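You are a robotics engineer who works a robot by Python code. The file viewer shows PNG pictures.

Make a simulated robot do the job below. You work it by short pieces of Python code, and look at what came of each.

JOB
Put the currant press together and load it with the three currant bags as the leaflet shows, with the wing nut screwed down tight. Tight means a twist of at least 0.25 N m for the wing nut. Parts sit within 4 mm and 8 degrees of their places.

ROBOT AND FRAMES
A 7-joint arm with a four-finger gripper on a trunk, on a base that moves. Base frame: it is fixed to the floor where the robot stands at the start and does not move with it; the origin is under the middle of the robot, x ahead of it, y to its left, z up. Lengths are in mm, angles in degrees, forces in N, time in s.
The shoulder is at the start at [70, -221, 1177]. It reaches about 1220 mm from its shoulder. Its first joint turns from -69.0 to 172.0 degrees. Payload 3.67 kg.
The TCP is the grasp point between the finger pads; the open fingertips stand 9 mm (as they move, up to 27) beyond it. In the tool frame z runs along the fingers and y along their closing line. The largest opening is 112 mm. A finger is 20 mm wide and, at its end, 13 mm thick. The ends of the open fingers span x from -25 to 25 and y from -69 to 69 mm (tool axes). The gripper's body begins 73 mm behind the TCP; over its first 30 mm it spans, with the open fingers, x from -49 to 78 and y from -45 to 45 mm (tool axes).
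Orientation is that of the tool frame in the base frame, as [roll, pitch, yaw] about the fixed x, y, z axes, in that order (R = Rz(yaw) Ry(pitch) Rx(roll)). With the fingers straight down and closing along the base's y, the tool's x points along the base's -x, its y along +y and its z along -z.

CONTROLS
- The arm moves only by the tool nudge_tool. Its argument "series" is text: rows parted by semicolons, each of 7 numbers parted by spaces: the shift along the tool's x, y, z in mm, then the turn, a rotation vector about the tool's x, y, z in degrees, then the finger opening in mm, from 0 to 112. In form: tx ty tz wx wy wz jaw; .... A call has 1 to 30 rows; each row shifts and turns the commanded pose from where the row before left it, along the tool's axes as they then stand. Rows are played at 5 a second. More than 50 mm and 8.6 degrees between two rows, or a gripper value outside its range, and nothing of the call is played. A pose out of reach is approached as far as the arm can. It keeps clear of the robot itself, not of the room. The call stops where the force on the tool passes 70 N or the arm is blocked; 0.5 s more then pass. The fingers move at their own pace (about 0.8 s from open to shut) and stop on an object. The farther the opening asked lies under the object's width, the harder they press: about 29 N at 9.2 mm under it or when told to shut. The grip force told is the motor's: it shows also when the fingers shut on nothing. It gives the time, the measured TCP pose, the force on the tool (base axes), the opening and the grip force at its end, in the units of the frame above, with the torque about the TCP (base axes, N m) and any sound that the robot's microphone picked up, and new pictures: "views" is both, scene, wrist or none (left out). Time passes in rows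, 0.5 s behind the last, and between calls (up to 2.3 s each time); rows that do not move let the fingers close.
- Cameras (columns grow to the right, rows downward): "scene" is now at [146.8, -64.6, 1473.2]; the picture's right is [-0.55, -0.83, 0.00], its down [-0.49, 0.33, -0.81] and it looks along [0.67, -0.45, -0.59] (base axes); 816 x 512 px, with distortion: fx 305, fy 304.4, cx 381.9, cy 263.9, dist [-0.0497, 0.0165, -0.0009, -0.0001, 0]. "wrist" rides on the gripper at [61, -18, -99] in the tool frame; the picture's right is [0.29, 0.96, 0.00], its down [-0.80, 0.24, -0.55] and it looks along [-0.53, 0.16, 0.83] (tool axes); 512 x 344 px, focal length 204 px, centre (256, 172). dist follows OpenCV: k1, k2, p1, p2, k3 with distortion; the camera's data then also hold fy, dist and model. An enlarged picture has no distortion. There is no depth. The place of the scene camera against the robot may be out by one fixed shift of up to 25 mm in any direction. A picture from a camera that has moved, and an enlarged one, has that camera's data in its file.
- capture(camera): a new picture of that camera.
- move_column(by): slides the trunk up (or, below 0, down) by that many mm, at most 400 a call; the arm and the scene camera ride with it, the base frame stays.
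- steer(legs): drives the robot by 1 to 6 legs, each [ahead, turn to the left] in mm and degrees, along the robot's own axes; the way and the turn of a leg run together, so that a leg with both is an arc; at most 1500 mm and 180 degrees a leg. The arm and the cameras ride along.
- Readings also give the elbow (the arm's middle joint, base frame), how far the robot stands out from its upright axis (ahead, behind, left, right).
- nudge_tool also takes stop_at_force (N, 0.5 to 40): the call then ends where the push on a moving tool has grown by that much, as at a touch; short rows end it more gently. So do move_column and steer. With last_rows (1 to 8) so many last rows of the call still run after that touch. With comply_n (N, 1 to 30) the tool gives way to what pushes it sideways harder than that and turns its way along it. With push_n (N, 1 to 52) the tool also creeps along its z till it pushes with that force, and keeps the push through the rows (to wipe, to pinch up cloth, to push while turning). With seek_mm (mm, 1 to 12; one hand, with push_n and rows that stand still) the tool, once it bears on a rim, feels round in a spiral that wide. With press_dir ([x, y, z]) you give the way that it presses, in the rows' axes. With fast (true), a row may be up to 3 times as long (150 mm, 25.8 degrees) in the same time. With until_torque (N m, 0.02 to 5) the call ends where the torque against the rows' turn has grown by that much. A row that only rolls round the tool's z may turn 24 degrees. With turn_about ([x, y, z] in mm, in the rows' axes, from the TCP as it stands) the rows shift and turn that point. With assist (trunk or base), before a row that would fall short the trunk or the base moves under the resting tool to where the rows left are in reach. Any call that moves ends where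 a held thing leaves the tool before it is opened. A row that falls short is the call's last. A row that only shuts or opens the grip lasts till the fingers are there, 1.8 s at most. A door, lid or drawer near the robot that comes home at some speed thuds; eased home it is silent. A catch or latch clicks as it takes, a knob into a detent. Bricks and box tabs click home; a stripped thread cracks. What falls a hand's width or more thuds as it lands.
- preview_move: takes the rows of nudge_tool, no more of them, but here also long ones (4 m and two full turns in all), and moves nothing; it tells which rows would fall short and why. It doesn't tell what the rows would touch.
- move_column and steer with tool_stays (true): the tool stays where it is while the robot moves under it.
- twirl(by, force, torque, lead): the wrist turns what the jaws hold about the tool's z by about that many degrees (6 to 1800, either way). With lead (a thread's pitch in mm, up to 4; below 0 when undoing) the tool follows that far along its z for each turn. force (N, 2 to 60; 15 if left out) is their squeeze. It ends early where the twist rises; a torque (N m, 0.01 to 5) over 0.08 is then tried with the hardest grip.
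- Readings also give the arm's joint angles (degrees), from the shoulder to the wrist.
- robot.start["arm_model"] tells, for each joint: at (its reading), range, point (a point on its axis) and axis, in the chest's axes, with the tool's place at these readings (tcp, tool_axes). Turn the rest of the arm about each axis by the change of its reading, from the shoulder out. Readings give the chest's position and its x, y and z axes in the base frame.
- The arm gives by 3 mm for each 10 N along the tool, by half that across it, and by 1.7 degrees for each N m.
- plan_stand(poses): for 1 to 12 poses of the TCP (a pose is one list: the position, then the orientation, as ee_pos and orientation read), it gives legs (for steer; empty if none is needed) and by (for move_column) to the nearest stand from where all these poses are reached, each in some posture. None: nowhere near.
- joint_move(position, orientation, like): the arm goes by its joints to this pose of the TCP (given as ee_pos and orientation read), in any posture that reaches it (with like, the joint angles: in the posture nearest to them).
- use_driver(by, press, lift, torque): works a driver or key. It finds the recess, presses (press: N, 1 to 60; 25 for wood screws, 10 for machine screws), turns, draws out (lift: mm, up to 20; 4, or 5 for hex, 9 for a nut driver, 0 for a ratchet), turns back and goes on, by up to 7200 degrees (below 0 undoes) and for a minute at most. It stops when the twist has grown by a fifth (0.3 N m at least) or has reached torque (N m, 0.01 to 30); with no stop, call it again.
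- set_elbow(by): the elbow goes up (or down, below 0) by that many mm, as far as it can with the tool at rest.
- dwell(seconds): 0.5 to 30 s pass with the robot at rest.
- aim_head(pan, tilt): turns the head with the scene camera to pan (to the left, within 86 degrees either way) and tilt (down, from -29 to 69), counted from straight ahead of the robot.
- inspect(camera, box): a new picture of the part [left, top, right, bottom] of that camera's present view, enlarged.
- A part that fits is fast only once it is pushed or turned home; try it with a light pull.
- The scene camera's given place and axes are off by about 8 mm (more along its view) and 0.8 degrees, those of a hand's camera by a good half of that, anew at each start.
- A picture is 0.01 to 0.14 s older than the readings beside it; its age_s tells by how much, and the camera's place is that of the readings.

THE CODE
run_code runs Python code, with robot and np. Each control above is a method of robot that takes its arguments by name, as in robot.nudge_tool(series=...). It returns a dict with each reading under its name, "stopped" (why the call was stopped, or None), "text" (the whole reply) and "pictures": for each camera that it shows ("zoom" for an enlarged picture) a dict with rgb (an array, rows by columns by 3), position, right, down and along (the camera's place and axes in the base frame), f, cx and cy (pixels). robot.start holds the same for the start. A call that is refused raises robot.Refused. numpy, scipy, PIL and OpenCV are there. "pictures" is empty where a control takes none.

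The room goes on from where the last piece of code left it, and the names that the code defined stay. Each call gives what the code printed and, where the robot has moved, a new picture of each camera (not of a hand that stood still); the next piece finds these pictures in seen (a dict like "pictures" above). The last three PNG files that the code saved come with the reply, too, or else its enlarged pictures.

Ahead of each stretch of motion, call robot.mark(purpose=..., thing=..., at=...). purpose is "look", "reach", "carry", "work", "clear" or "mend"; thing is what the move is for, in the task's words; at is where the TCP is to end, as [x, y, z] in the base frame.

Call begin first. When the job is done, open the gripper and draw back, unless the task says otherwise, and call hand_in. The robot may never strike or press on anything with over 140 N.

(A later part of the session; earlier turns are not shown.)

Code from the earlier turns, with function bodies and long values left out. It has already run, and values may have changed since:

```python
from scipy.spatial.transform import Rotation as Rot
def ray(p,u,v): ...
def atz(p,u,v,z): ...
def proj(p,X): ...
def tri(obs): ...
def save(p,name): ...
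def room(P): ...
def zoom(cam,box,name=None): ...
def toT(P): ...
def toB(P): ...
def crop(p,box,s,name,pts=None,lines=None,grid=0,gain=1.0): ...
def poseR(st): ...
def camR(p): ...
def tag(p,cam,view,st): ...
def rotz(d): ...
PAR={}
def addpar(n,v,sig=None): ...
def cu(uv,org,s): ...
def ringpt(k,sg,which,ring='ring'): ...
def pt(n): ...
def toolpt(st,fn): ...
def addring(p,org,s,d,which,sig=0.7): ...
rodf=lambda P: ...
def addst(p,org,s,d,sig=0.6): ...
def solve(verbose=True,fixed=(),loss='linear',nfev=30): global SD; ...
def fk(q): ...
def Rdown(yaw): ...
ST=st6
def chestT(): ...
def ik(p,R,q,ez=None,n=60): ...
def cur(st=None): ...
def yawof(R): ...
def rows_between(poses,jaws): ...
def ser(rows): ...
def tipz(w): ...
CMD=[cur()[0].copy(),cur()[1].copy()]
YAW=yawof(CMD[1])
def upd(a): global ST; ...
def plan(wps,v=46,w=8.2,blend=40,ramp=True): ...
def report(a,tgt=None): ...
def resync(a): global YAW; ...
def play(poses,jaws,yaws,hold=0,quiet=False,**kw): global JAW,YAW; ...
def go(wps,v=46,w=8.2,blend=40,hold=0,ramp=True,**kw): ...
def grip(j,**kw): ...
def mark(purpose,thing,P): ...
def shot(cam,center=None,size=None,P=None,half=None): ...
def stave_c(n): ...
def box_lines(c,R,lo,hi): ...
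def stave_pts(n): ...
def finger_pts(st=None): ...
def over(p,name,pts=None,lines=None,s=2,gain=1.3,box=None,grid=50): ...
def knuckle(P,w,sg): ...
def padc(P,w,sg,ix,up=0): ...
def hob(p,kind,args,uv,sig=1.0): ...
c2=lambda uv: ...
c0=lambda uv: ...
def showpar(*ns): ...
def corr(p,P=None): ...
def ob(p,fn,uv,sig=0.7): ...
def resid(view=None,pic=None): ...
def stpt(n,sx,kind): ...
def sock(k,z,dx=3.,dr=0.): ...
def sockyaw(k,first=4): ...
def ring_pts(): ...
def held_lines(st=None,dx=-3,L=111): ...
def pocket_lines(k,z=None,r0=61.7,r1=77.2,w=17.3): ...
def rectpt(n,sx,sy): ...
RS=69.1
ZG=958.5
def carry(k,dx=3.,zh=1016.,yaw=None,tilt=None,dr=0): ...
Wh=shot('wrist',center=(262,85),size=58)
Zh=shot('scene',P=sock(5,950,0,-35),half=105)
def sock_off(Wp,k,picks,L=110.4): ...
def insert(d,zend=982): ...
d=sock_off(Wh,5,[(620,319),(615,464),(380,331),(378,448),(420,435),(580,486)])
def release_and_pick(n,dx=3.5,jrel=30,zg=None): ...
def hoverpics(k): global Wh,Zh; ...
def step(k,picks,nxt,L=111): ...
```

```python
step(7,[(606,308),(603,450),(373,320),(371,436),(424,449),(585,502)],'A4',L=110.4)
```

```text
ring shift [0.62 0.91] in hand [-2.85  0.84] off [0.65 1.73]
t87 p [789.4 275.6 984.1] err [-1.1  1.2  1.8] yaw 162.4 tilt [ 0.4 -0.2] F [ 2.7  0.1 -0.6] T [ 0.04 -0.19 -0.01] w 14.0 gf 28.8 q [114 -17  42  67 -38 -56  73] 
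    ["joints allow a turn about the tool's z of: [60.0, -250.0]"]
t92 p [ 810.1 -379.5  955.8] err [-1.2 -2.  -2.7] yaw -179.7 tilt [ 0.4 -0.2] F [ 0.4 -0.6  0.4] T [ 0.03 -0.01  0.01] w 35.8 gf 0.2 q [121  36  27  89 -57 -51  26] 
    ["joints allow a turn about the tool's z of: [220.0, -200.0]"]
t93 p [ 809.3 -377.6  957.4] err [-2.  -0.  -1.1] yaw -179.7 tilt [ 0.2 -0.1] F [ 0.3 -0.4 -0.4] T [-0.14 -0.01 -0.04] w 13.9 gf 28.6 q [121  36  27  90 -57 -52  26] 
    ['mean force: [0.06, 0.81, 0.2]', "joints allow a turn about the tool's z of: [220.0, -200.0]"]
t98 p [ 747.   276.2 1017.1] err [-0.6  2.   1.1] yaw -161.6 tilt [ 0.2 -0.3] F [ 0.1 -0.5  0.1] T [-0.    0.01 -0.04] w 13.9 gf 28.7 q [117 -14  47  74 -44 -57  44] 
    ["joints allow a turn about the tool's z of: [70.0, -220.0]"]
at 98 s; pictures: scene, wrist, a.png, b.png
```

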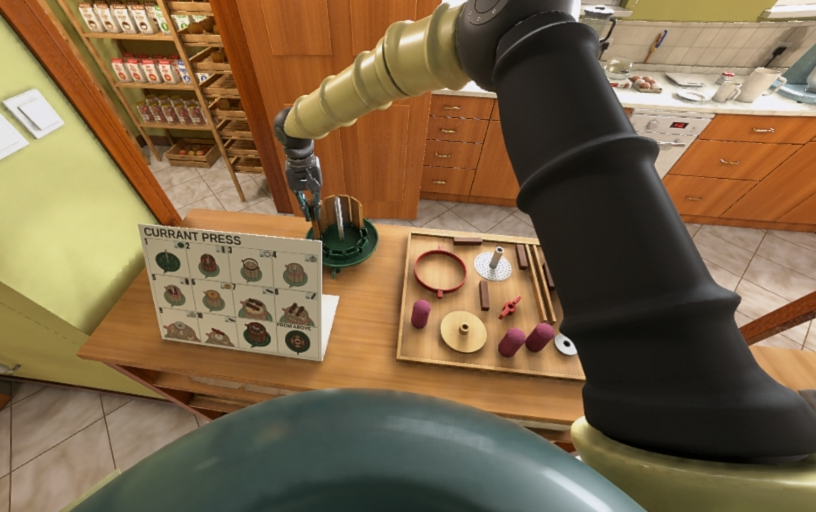

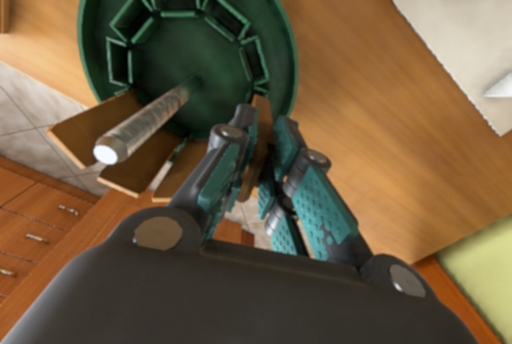

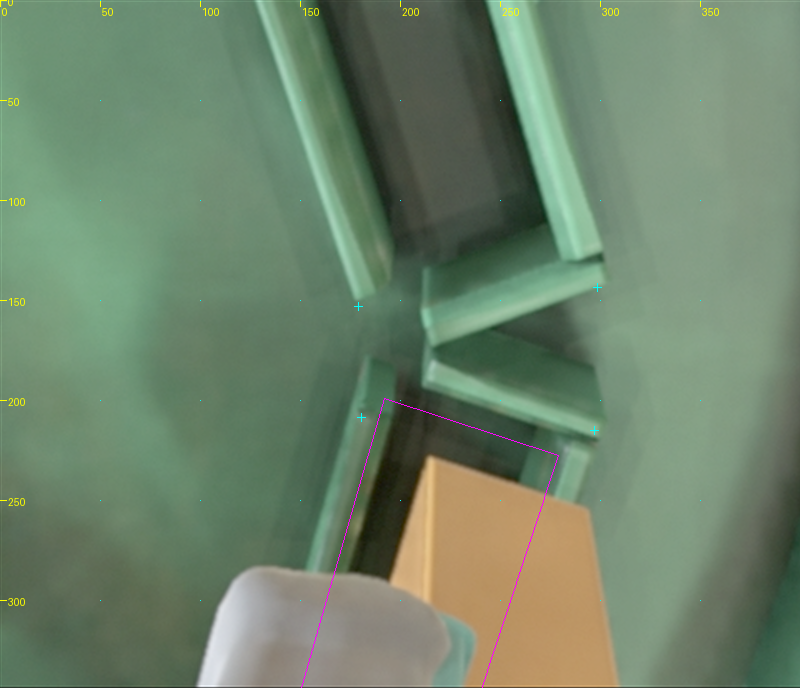

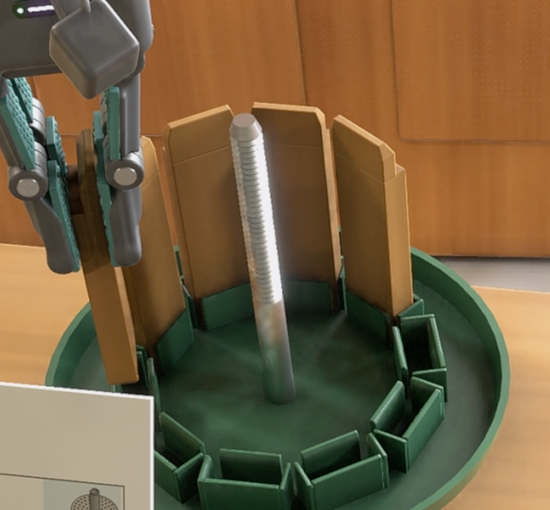

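```python
step(8,[(606,280),(603,422),(373,294),(372,408),(427,455),(589,508)],'B0',L=110)
```

```text
ring shift [1.02 0.65] in hand [-3.02  1.22] off [-1.68  2.85]
t100 p [746.1 272.5 984.2] err [-0.9  1.5  2.8] yaw -161.7 tilt [ 0.3 -0.3] F [0.8 1.  0. ] T [ 0.13 -0.15  0.02] w 13.9 gf 28.9 q [115 -14  46  75 -45 -55  44] 
    ["joints allow a turn about the tool's z of: [80.0, -220.0]"]
t105 p [ 588.9 -447.1  954.9] err [-2.1  0.9 -3.6] yaw -179.4 tilt [0.1 0. ] F [ 1.2  0.4 -0.4] T [-0.   -0.04  0.03] w 35.5 gf 0.1 q [143  49   5 118 -73 -43  35] 
    ["joints allow a turn about the tool's z of: [260.0, -210.0]"]
t106 p [ 591.4 -449.1  957.2] err [ 0.4 -1.  -1.3] yaw -179.4 tilt [0.1 0. ] F [-0.3 -0.1 -0.8] T [-0.02 -0.01 -0.03] w 14.1 gf 28.8 q [143  49   5 118 -72 -43  35] 
    ['mean force: [0.0, 0.1, 0.19]', "joints allow a turn about the tool's z of: [260.0, -210.0]"]
t111 p [ 714.8  248.8 1017.9] err [0.5 1.4 1.9] yaw -125.8 tilt [ 0.1 -0.1] F [0.2 0.2 0.5] T [-0.01 -0.03  0.  ] w 14.1 gf 28.5 q [118  -9  50  83 -50 -56  13] 
    ["joints allow a turn about the tool's z of: [90.0, -190.0]"]
at 111 s; pictures: scene, wrist, a.png, b.png
```

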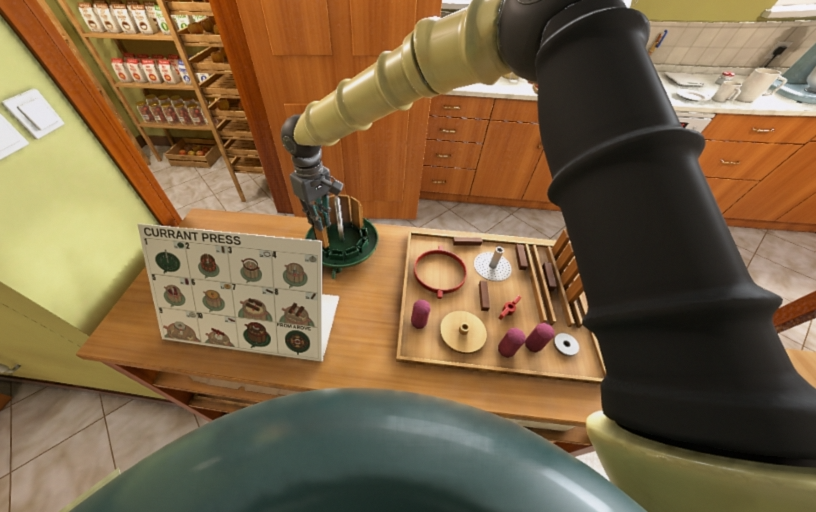

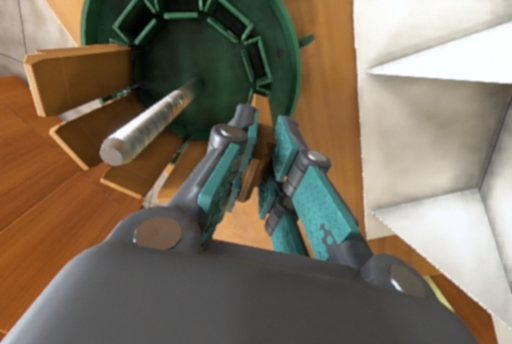

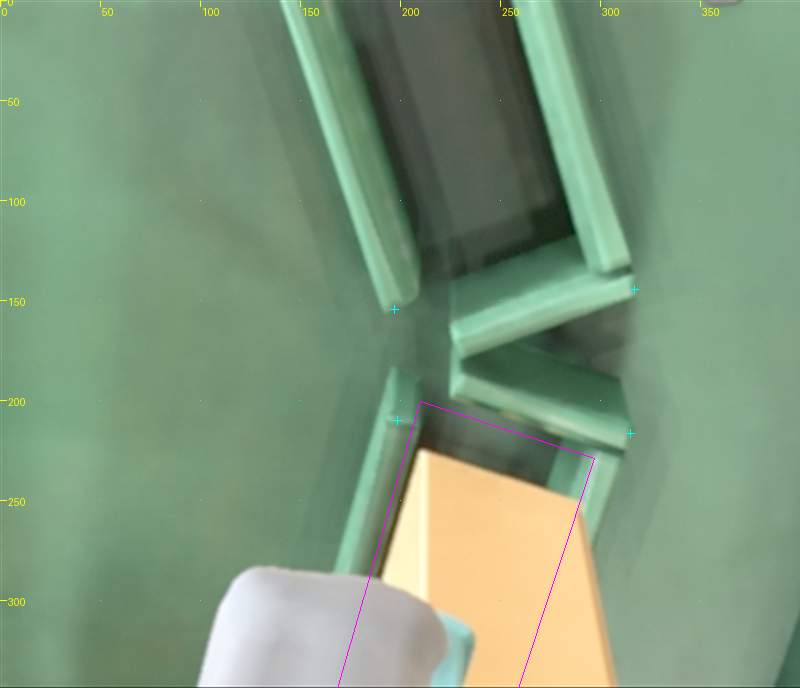

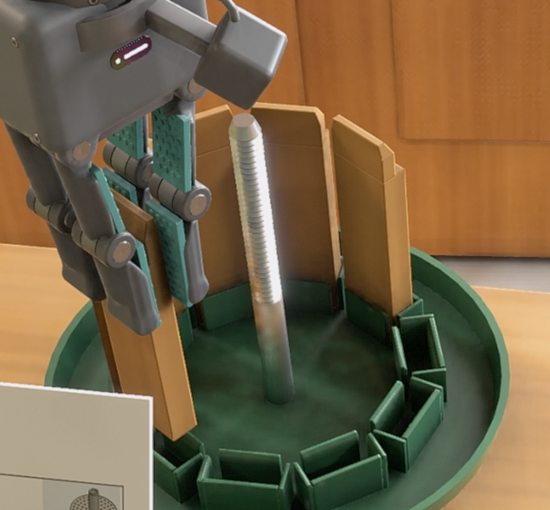

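```python
step(9,[(634,291),(629,435),(400,305),(399,422),(420,449),(579,500)],'B1',L=109.6)
```

```text
ring shift [0.02 0.09] in hand [-2.21 -1.04] off [-0.82 -0.76]
t113 p [711.4 249.3 983.8] err [-1.8  2.   3.2] yaw -125.8 tilt [ 0.1 -0.1] F [-0.2  0.4  1.6] T [ 0.02 -0.    0.  ] w 14.1 gf 28.9 q [116 -10  48  83 -50 -54  14] 
    ["joints allow a turn about the tool's z of: [90.0, -190.0]"]
t119 p [ 647.7 -446.1  956.8] err [ 1.7  1.7 -1.7] yaw -179.5 tilt [0.2 0.1] F [-0.2  0.2  0.3] T [-0.   -0.04 -0.03] w 35.8 gf 0.0 q [138  44   8 111 -65 -42  29] 
    ["joints allow a turn about the tool's z of: [250.0, -210.0]"]
t120 p [ 645.6 -446.6  958.6] err [-0.4  1.2  0.1] yaw -179.5 tilt [0.1 0.1] F [ 0.5 -0.8 -0.7] T [-0.04  0.   -0.03] w 14.3 gf 28.8 q [138  44   8 111 -65 -42  29] 
    ['mean force: [-0.02, 0.37, 0.18]', "joints allow a turn about the tool's z of: [250.0, -210.0]"]
t125 p [ 701.5  206.6 1017. ] err [-1.5  0.3  1. ] yaw -89.7 tilt [-0.  0.] F [-0.6  0.2  0.4] T [ 0.03 -0.02 -0.03] w 14.2 gf 28.5 q [118  -3  52  89 -56 -56 -19] 
    ["joints allow a turn about the tool's z of: [130.0, -160.0]"]
at 125 s; pictures: scene, wrist, a.png, b.png
```

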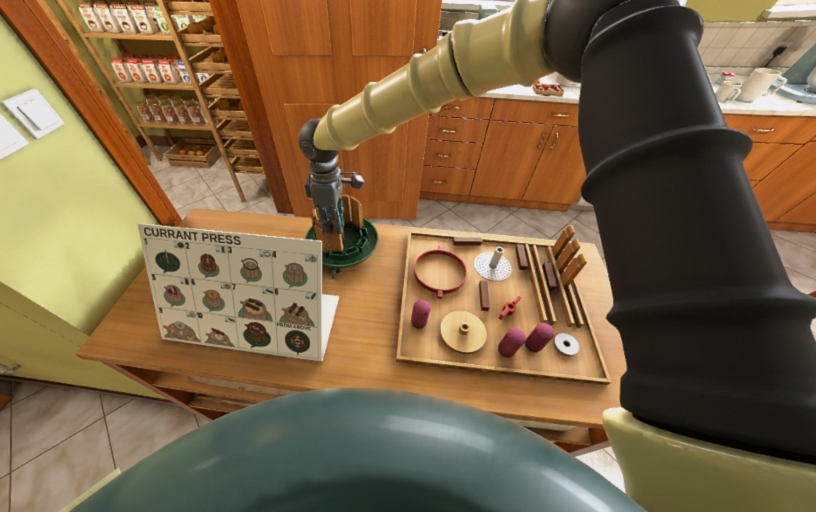

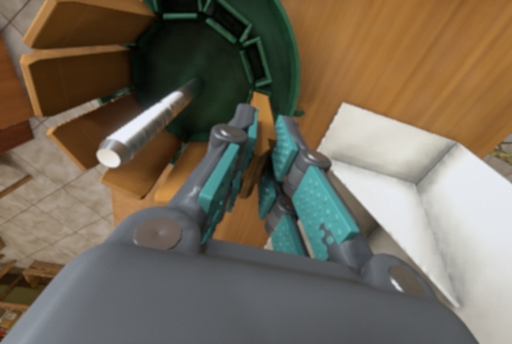

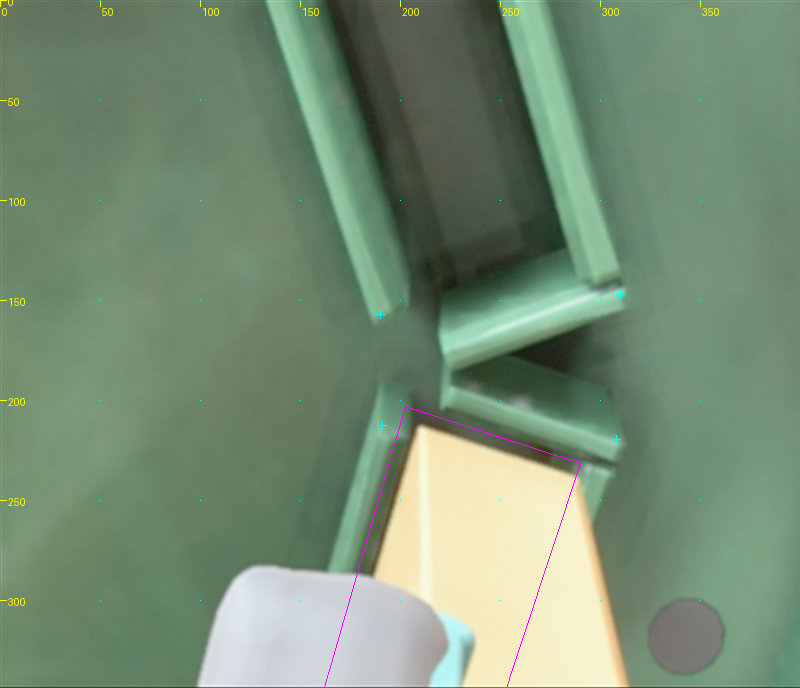

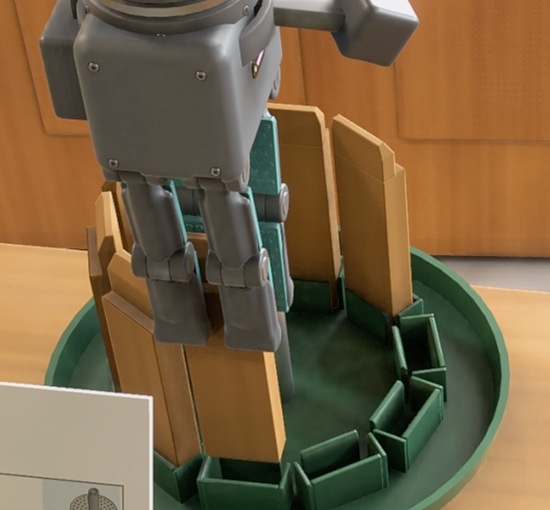

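```python
step(0,[(626,305),(622,448),(389,318),(388,434),(417,424),(578,476)],'B2',L=110.6)
```

```text
ring shift [-0.44  0.71] in hand [-1.22 -1.66] off [ 1.87 -0.88]
t128 p [701.  208.2 984.7] err [-1.1  0.1  3.2] yaw -89.7 tilt [ 0.  -0.1] F [0.5 0.4 0.1] T [ 0.04 -0.02  0.02] w 14.2 gf 28.8 q [116  -4  51  88 -57 -55 -19] STOP:stopped in row 7: the force on the tool changed by as much as was asked; the commanded pose now lies on the row's line, as far along as the tool got
    ["joints allow a turn about the tool's z of: [130.0, -160.0]", "stopped in row 7: the force on the tool changed by as much as was asked; the commanded pose now lies on the row's line, as far along as the tool got"]
t133 p [ 701.5 -450.1  959.2] err [ 0.5 -2.3  0.7] yaw -179.6 tilt [0.1 0.1] F [ 0.2  0.8 -0.5] T [-0.01 -0.02  0.  ] w 35.4 gf 0.2 q [134  41  11 103 -57 -43  23] 
    ["joints allow a turn about the tool's z of: [240.0, -200.0]"]
t133 p [ 699.8 -447.3  958.5] err [-1.2  0.4  0. ] yaw -179.6 tilt [-0. -0.] F [ 0.1 -0.7  0.5] T [-0.04 -0.02 -0.06] w 14.0 gf 29.3 q [134  40  11 104 -58 -43  24] 
    ['mean force: [-0.14, 0.44, 0.16]', "joints allow a turn about the tool's z of: [240.0, -200.0]"]
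t138 p [ 717.9  168.8 1016.6] err [-0.2  2.5  0.6] yaw -54.0 tilt [0.2 0.1] F [-0.  -1.2  0.1] T [0.01 0.04 0.  ] w 14.0 gf 28.7 q [115   2  55  90 -61 -60 -55] 
    ["joints allow a turn about the tool's z of: [170.0, -120.0]"]
at 138 s; pictures: scene, wrist, a.png, b.png
```

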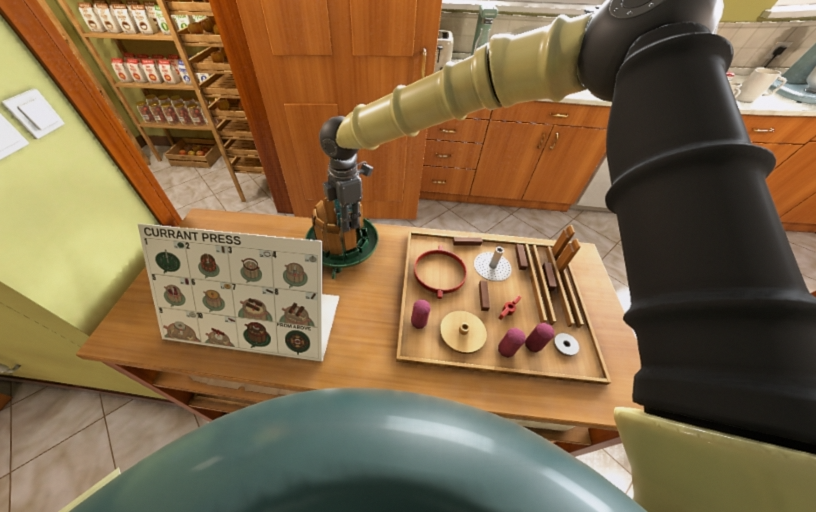

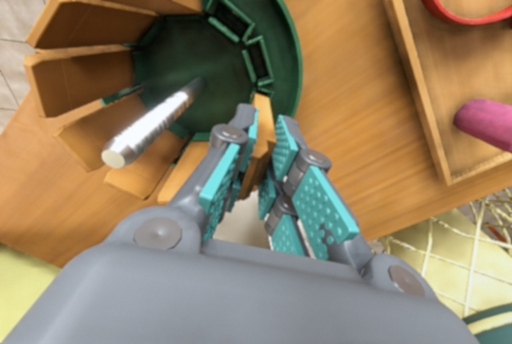

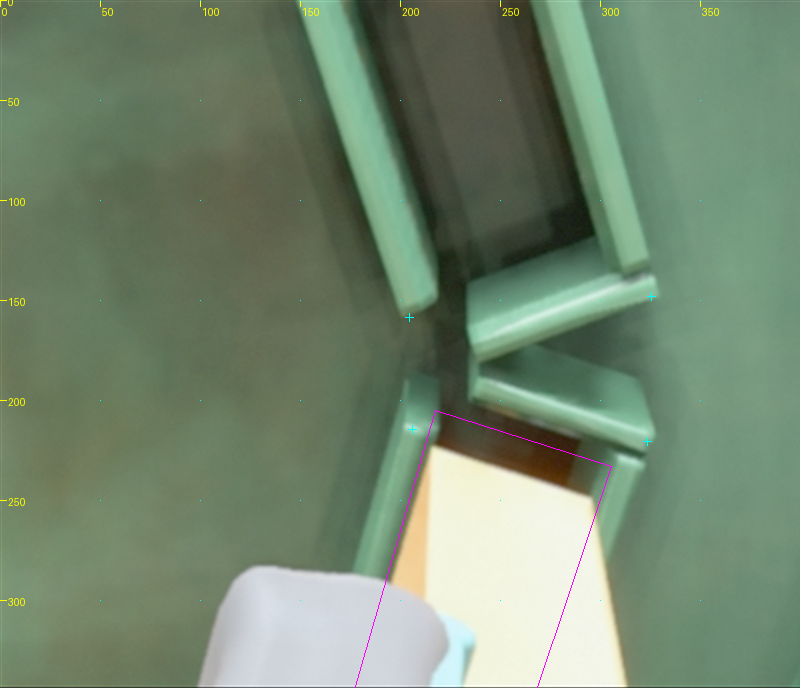

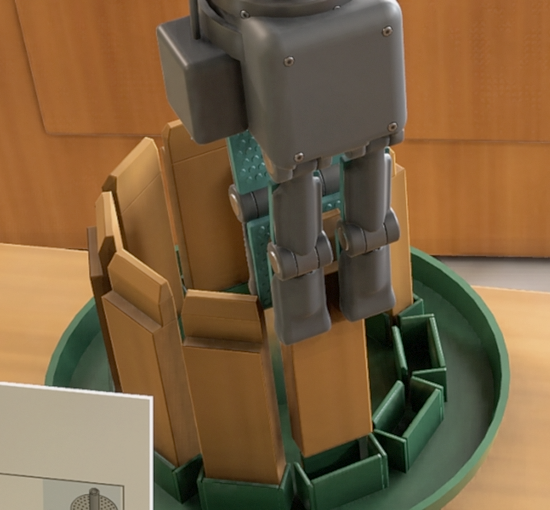

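```python
step(1,[(659,292),(654,437),(420,309),(420,427),(431,445),(592,496)],'B3',L=110.6)
```

```text
ring shift [0.59 0.53] in hand [-0.83  0.1 ] off [-0.97 -1.74]
t140 p [717.2 166.3 983.9] err [-0.1  1.8  2. ] yaw -54.0 tilt [0.2 0.2] F [-0.6  0.6  1.5] T [0.07 0.02 0.04] w 14.0 gf 28.9 q [113   2  53  90 -62 -57 -55] STOP:stopped in row 7: the force on the tool changed by as much as was asked; the commanded pose now lies on the row's line, as far along as the tool got
    ["joints allow a turn about the tool's z of: [170.0, -120.0]", "stopped in row 7: the force on the tool changed by as much as was asked; the commanded pose now lies on the row's line, as far along as the tool got"]
t147 p [ 759.3 -445.9  961.8] err [3.2 1.4 3.3] yaw -179.4 tilt [-0.1 -0.2] F [ 0.2 -0.4  0.2] T [ 0.01 -0.03 -0.02] w 35.5 gf 0.1 q [129  37  14  95 -52 -45  19] 
    ["joints allow a turn about the tool's z of: [230.0, -200.0]"]
t147 p [ 756.9 -447.   958.7] err [0.8 0.4 0.2] yaw -179.4 tilt [-0.1 -0.3] F [ 0.1 -1.   2.2] T [-0.06 -0.03 -0.01] w 14.1 gf 29.2 q [129  37  14  95 -52 -45  19] 
    ['mean force: [-0.3, 1.1, 1.44]', "joints allow a turn about the tool's z of: [230.0, -200.0]"]
t153 p [ 752.5  141.5 1014.7] err [-1.4 -1.3 -1.3] yaw -17.6 tilt [-0.2  0.1] F [-0.6  0.3 -0.3] T [ 0.    0.   -0.01] w 14.1 gf 29.0 q [112   5  57  87 -64 -63 -94] 
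    ["joints allow a turn about the tool's z of: [220.0, -80.0]"]
at 153 s; pictures: scene, wrist, a.png, b.png
```

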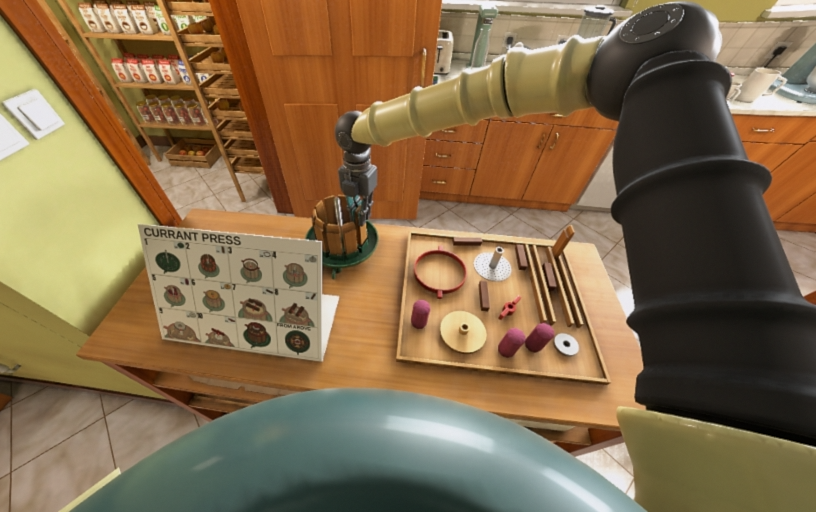

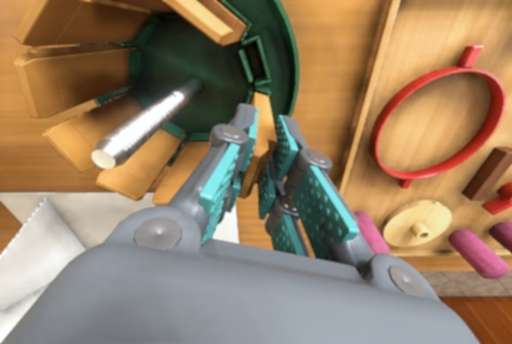

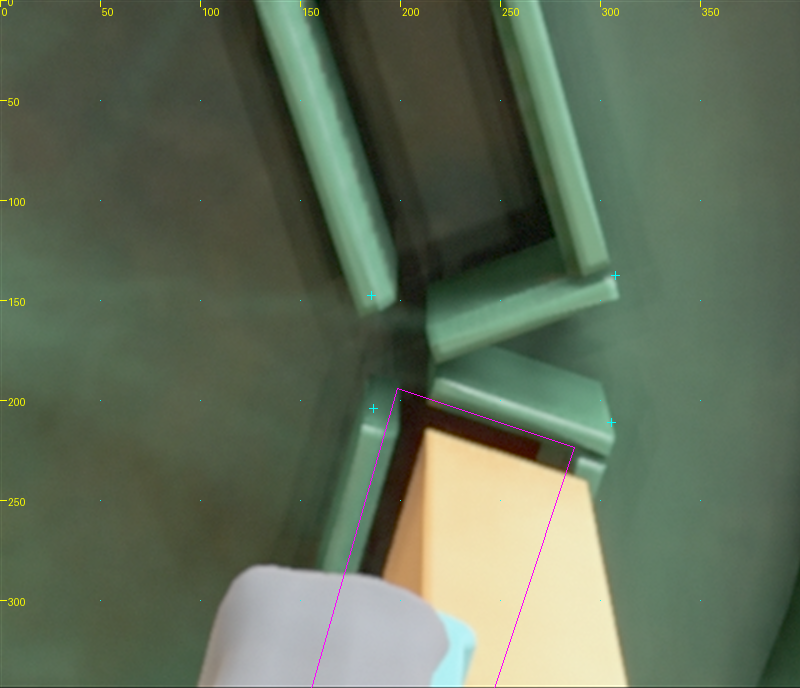

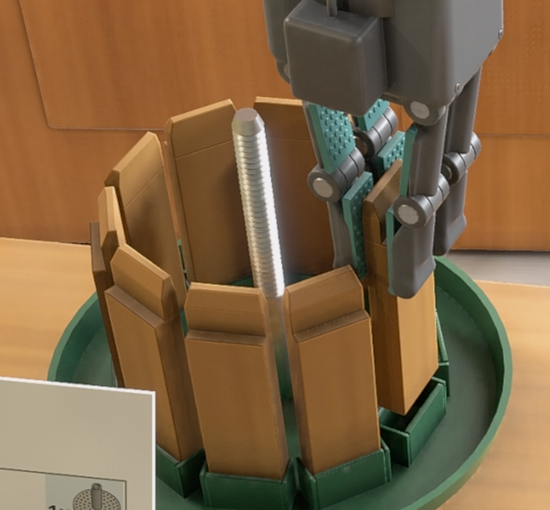

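```python
step(2,[(619,295),(614,440),(378,309),(377,427),(425,428),(587,480)],None,L=111)
assert cur()[0][2]<988.5
p0=CMD[0].copy();y0=YAW
mark('clear','stave in its socket',[p0[0],p0[1],1075]); grip(30,quiet=True)
c=stave_c('B4'); g=np.array([c[0]-0.8,c[1],ZG+3]); mark('reach','last stave',g)
a=go([([p0[0],p0[1],1035],y0,30),([p0[0],p0[1]-3,1105],y0-4,36),([g[0],g[1]+10,1085],184.4,40),([g[0],g[1],1015],180.4,40),(g,180.4,36)],blend=[15,35,45,15])
Wg=shot('wrist',center=(262,150),size=110)
over(Wg,'a.png',stave_pts('B4'),gain=1.4)
```

```text
ring shift [-1.23  0.79] in hand [-2.48 -0.2 ] off [0.84 1.08]
t155 p [751.4 142.5 985.5] err [-2.  -1.6  1.7] yaw -17.7 tilt [-0.2 -0. ] F [ 0.1 -1.2  5.6] T [ 0.01  0.15 -0.04] w 14.1 gf 28.7 q [110   5  56  87 -66 -62 -94] 
    ["joints allow a turn about the tool's z of: [220.0, -80.0]"]
t162 p [ 812.3 -447.8  961.3] err [-1.8 -0.7 -0.2] yaw -179.3 tilt [ 0.  -0.1] F [-0.9 -0.1  0.1] T [ 0.01  0.04 -0.02] w 36.2 gf 0.1 q [124  35  18  86 -48 -49  14] 
    ["joints allow a turn about the tool's z of: [230.0, -200.0]"]
at 162 s; pictures: scene, wrist, a.png
```

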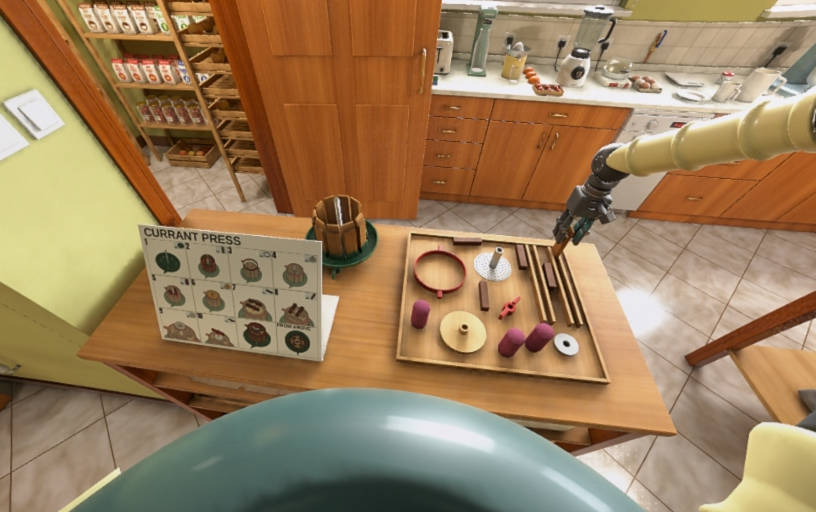

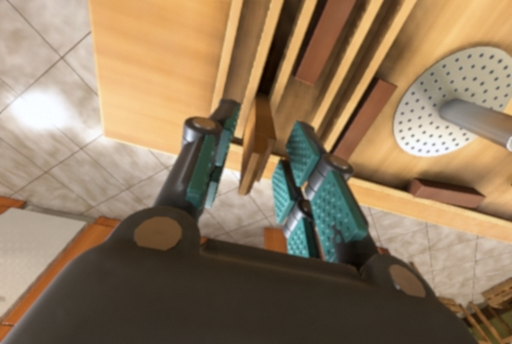

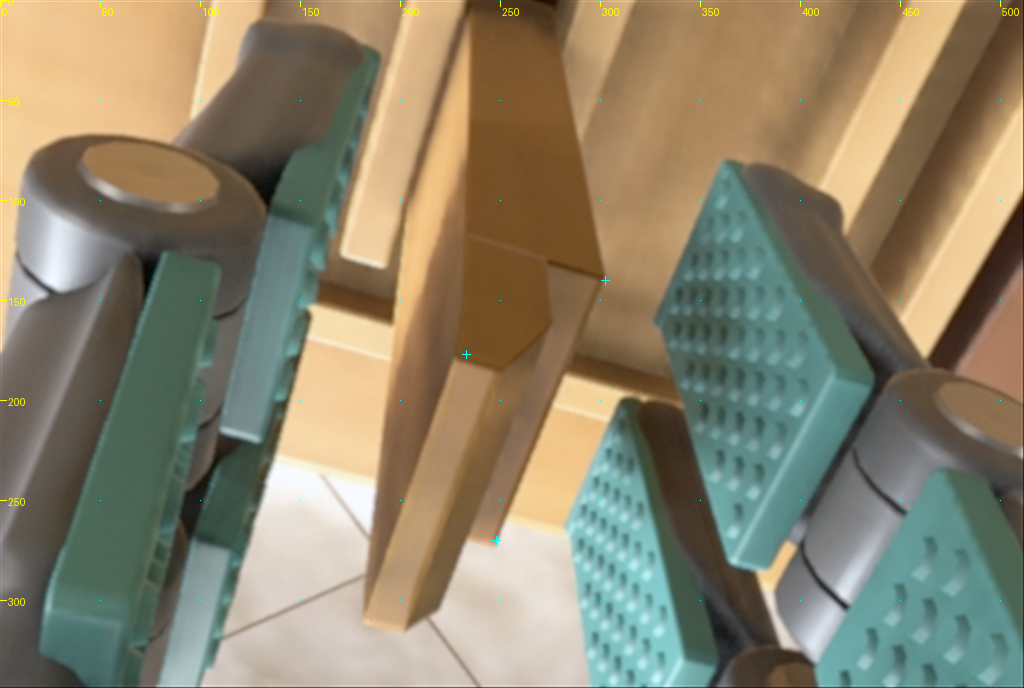

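```python
q=CMD[0]+[2.4,0,0]
a=play([(q,CMD[1])]*4,[28,22,0,0],[YAW]*4,hold=1)
assert 10<a['grip_width']<17
A=np.radians(PAR['ring'][3]+108); tv=-3*np.array([-np.sin(A),np.cos(A),0])
L3=961.3-847.9
a=carry(3,dx=0,zh=1028,tilt=tv,dr=-L3*np.sin(np.radians(3))+0.4)
Wh=shot('wrist',center=(262,85),size=58); over(Wh,'a.png',ring_pts(),pocket_lines(3,r0=61,w=16.7)+held_lines(dx=0,L=L3),gain=1.7)
Wh2=shot('wrist',center=(250,130),size=200); over(Wh2,'c.png',None,None,gain=1.4)
Zh=shot('scene',P=[790,160,960],half=100); over(Zh,'b.png',ring_pts(),held_lines(dx=0,L=L3),box=[150,0,700,510],gain=1.3,s=2,grid=50)
```

```text
t163 p [ 814.7 -447.8  962.4] err [-1.8 -0.6  0.9] yaw -179.3 tilt [-0.1 -0.1] F [ 0.3 -0.2 -0.2] T [0.   0.02 0.01] w 14.6 gf 28.6 q [124  35  18  86 -48 -49  14] 
    ['mean force: [-0.13, -0.1, -0.29]', "joints allow a turn about the tool's z of: [230.0, -200.0]"]
t170 p [ 789.3  147.8 1028.1] err [-2.7 -1.3  0.1] yaw 18.3 tilt [-2.5 -0.9] F [ 0.7 -1.5  0.2] T [-0.01  0.01 -0.02] w 13.9 gf 28.9 q [ 109    4   61   80  -67  -69 -132] 
    ["joints allow a turn about the tool's z of: [250.0, -40.0]"]
at 170 s; pictures: scene, wrist, a.png, c.png, b.png
```

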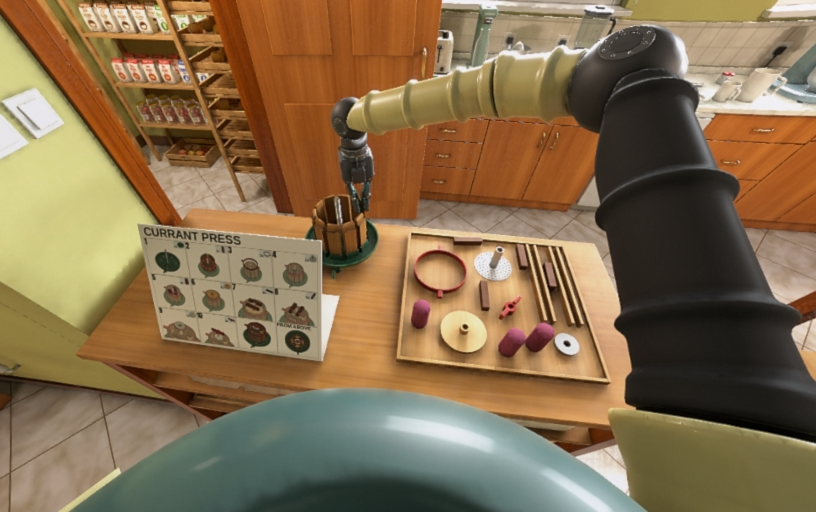

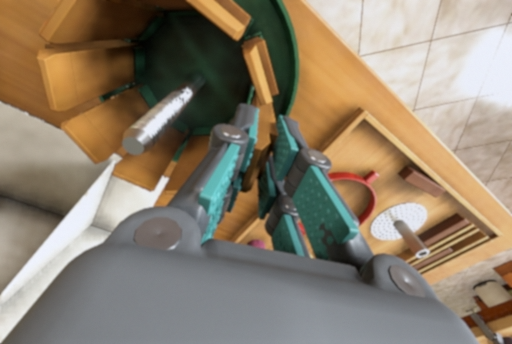

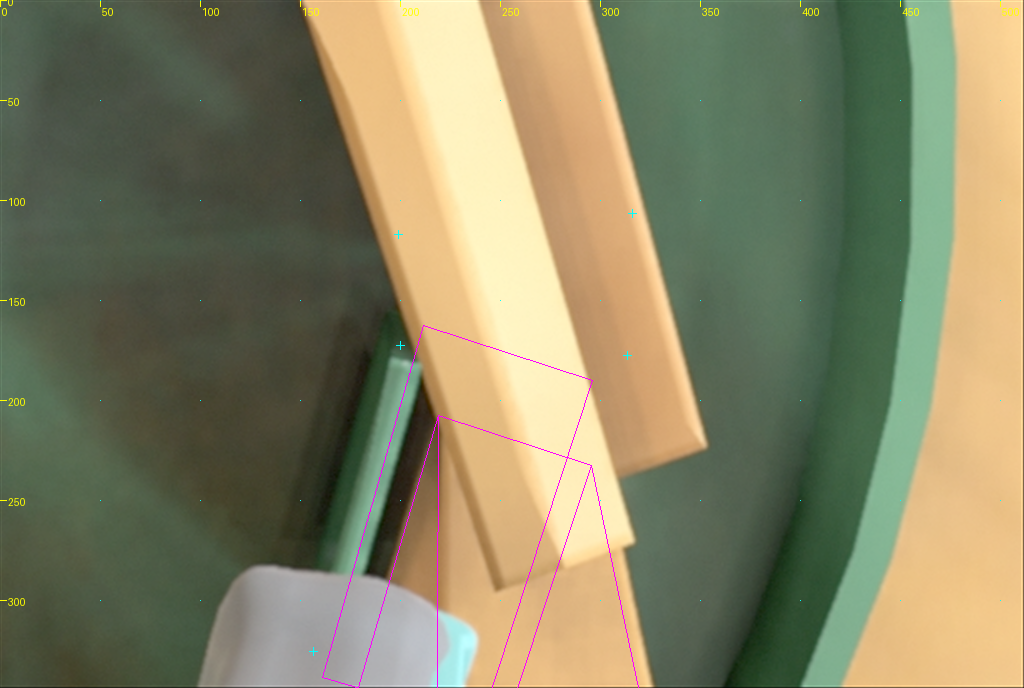

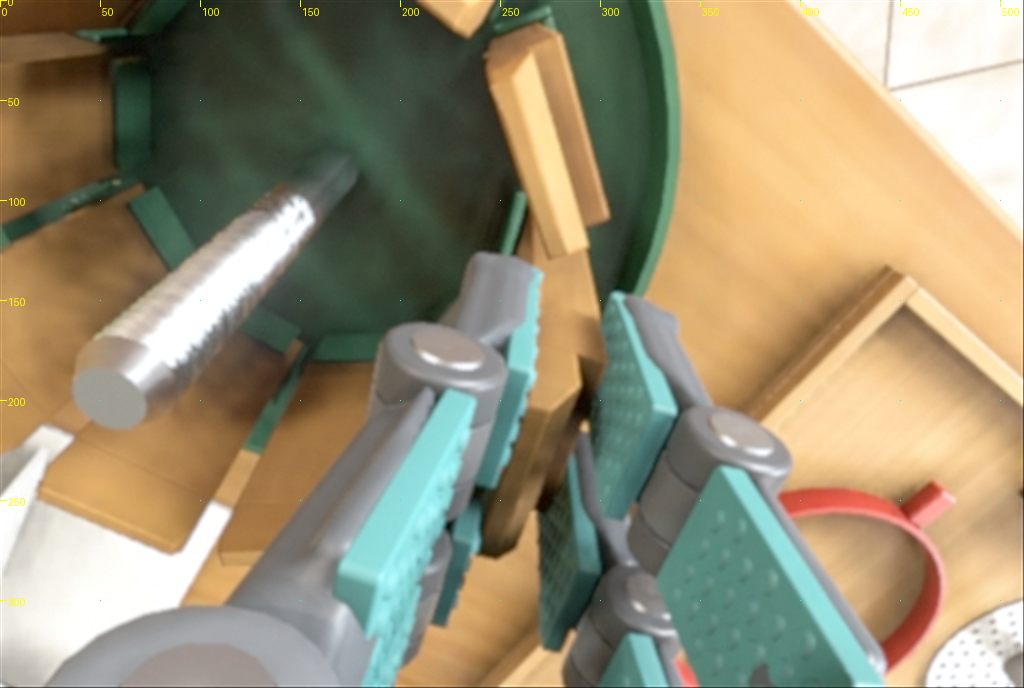

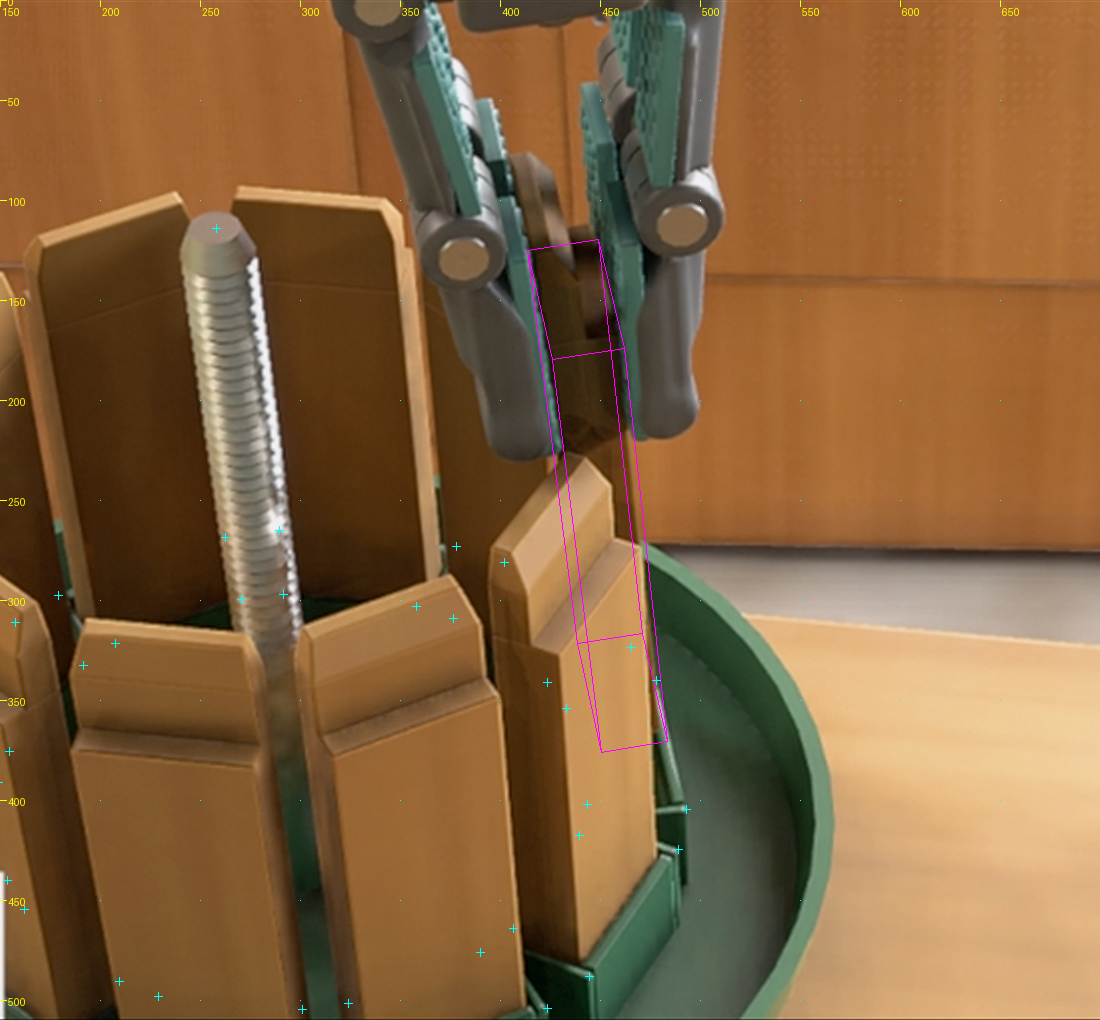

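```python
d=CMD[1]@np.array([1.3,0.2,0]); q=CMD[0]+d
a=go([([q[0],q[1],1023],None,0,tv),([q[0],q[1],985],None,0,tv)],v=5,blend=2,ramp=False,stop_at_force=7)
Zh=shot('scene',P=[790,160,960],half=100); over(Zh,'b.png',None,None,box=[150,0,700,510],gain=1.3,s=1,grid=0)
```

```text
t171 p [ 790.2  148.  1025.7] err [-3.1 -1.4 40.7] yaw 18.3 tilt [-3. -1.] F [ 0.3 -0.3 -0.1] T [0.02 0.06 0.03] w 13.9 gf 28.6 q [ 108    4   61   80  -68  -70 -132] STOP:stopped in row 3: the force on the tool changed by as much as was asked; the commanded pose now lies on the row's line, as far along as the tool got
    ["joints allow a turn about the tool's z of: [250.0, -40.0]", "stopped in row 3: the force on the tool changed by as much as was asked; the commanded pose now lies on the row's line, as far along as the tool got"]
at 171 s; pictures: scene, wrist, b.png
```

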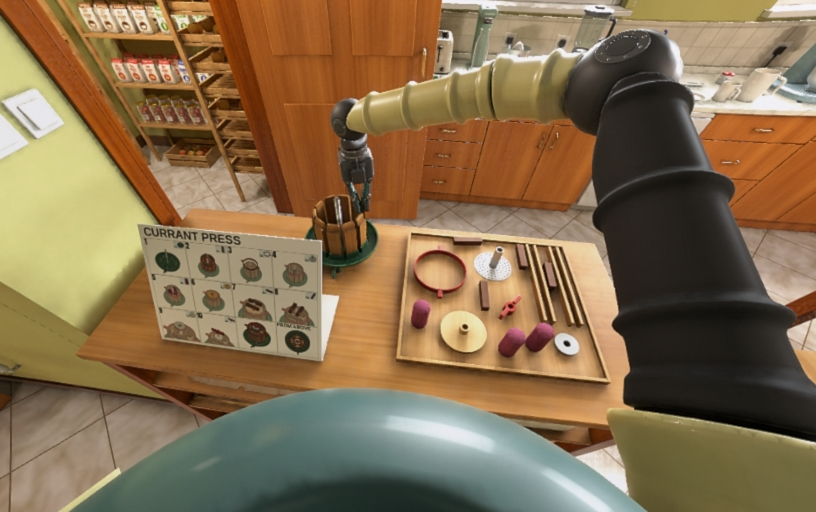

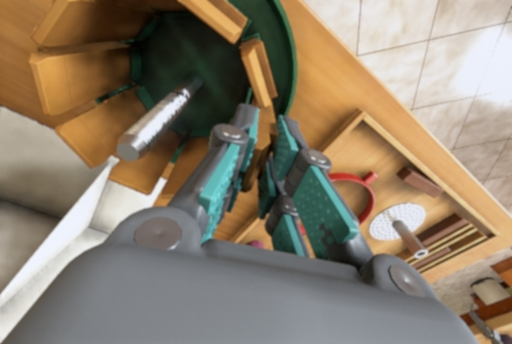

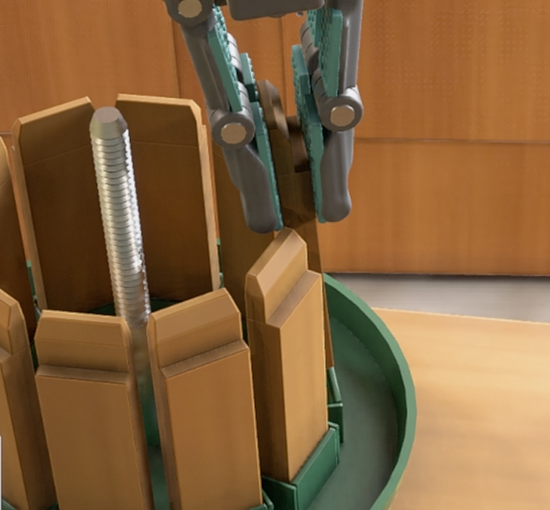

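```python
def tenon_lines(k,zb=874.5):
    cx,cy,zt,ph=PAR['ring']; R=rotz(ph+36*k); c=np.array([cx,cy,zb])
    return [L for L in box_lines(c,R,[RS-6.8,-14.8,122],[RS-3.8,14.8,122]) if np.linalg.norm(L[0]-L[1])>1]+[L for L in box_lines(c,R,[RS-6.8,-16.4,102],[RS+6.8,16.4,102]) if np.linalg.norm(L[0]-L[1])>1]
def pad_lines(st=None):
    st=st or ST;p,R=cur(st);w=st['grip_width'];z=tipz(w)
    return [L for s in(-1,1) for x in((-25,-5),(5,25)) for L in box_lines(p,R,[x[0],s*w/2,z],[x[1],s*(w/2+13),z]) if np.linalg.norm(L[0]-L[1])>1]
Zq=shot('scene',P=[785,150,1000],size=86); over(Zq,'b.png',[rodf(PAR)],sum([tenon_lines(k) for k in(1,2,4,5)],[])+pad_lines(),box=[250,100,580,400],gain=1.4,s=3)
Wq=shot('wrist',center=(255,100),size=100); over(Wq,'a.png',ring_pts(),tenon_lines(4)+pad_lines(),gain=1.4)
```

```text
at 171 s; pictures: b.png, a.png
```

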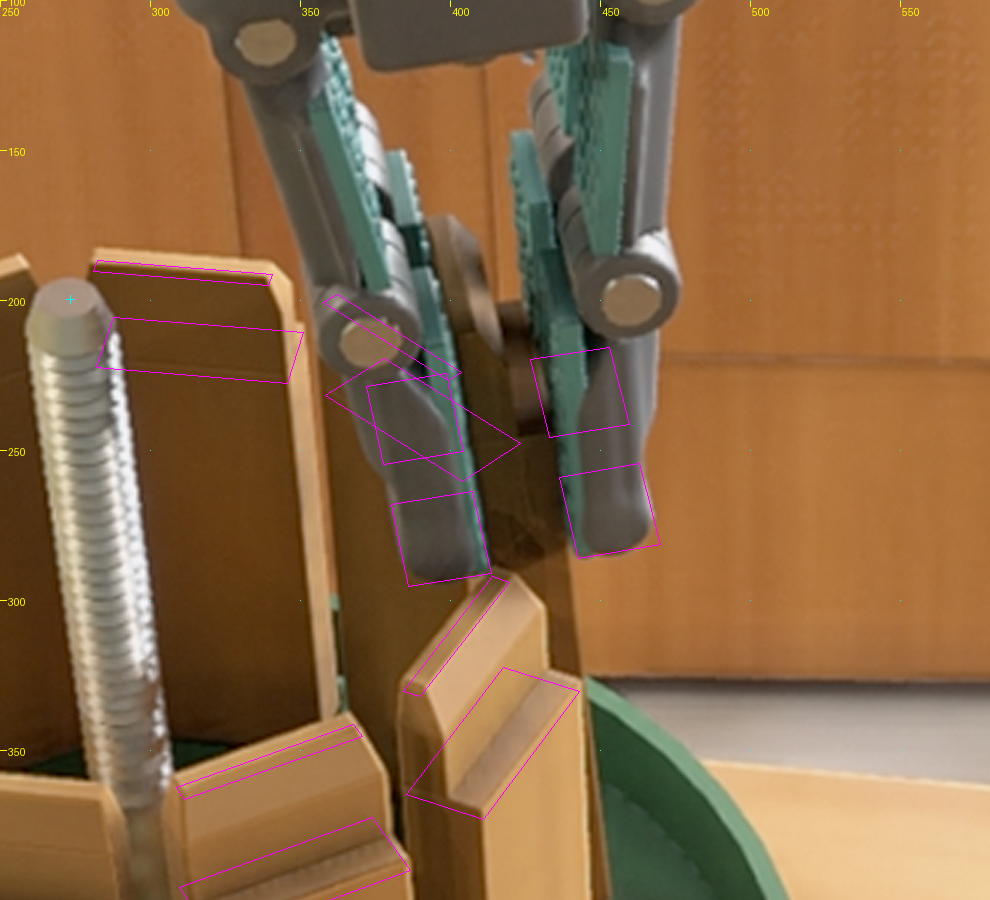

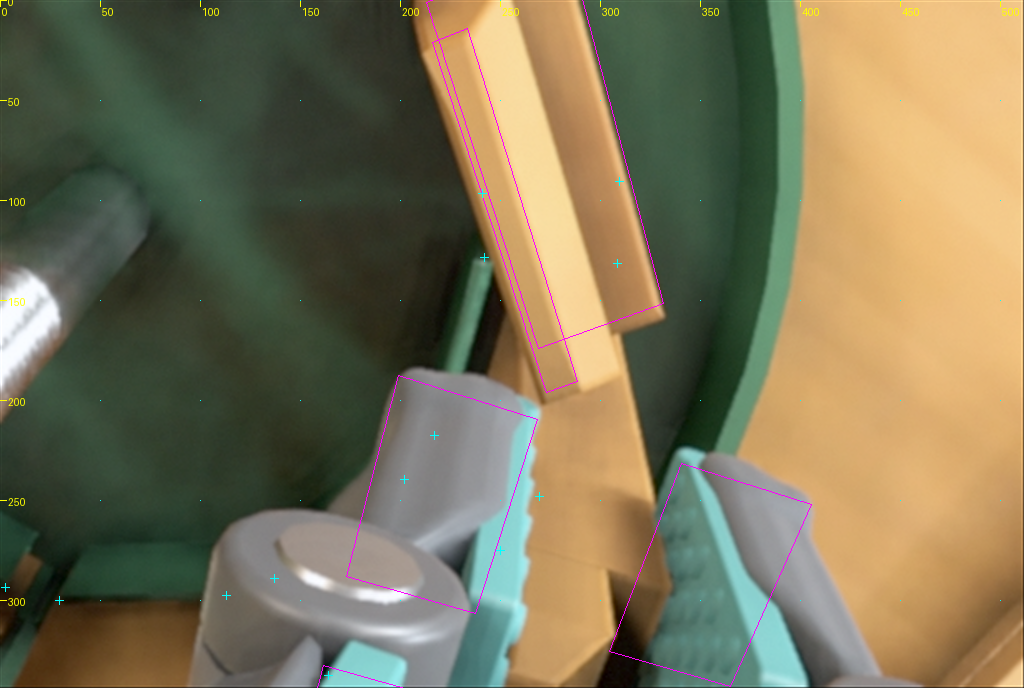

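```python
mark('mend','last stave',sock(3,988))
nrm=np.array([np.cos(A),np.sin(A),0]); tv2=tv*1.5
bot=CMD[0]+CMD[1]@[0,0,L3]; R2=Rot.from_rotvec(tv2,degrees=True).as_matrix()@Rdown(YAW)
print('bottom off',(bot-sock(3,0,0))@Rdown(YAW))
q=bot+0.4*Rdown(YAW)[:,0]+0.2*nrm-R2@[0,0,L3]
a=go([([q[0],q[1],1027],None,0,tv2),([q[0],q[1],986],None,0,tv2)],v=5,blend=1,ramp=False,stop_at_force=7)
Zh=shot('scene',P=[790,160,960],half=100); over(Zh,'b.png',None,None,box=[150,0,700,510],gain=1.3,s=1,grid=0)
```

```text
bottom off [  -2.05    1.34 -912.48]
t174 p [791.  149.8 988.9] err [ 1.1 -0.6  2.9] yaw 18.3 tilt [-4.2 -1.1] F [-0.7 -1.5  0.4] T [-0.04  0.08  0.04] w 13.9 gf 28.7 q [ 107    2   59   79  -68  -68 -132] STOP:stopped in row 9: the force on the tool changed by as much as was asked; the commanded pose now lies on the row's line, as far along as the tool got
    ["joints allow a turn about the tool's z of: [250.0, -40.0]", "stopped in row 9: the force on the tool changed by as much as was asked; the commanded pose now lies on the row's line, as far along as the tool got"]
at 173 s; pictures: scene, wrist, b.png
```

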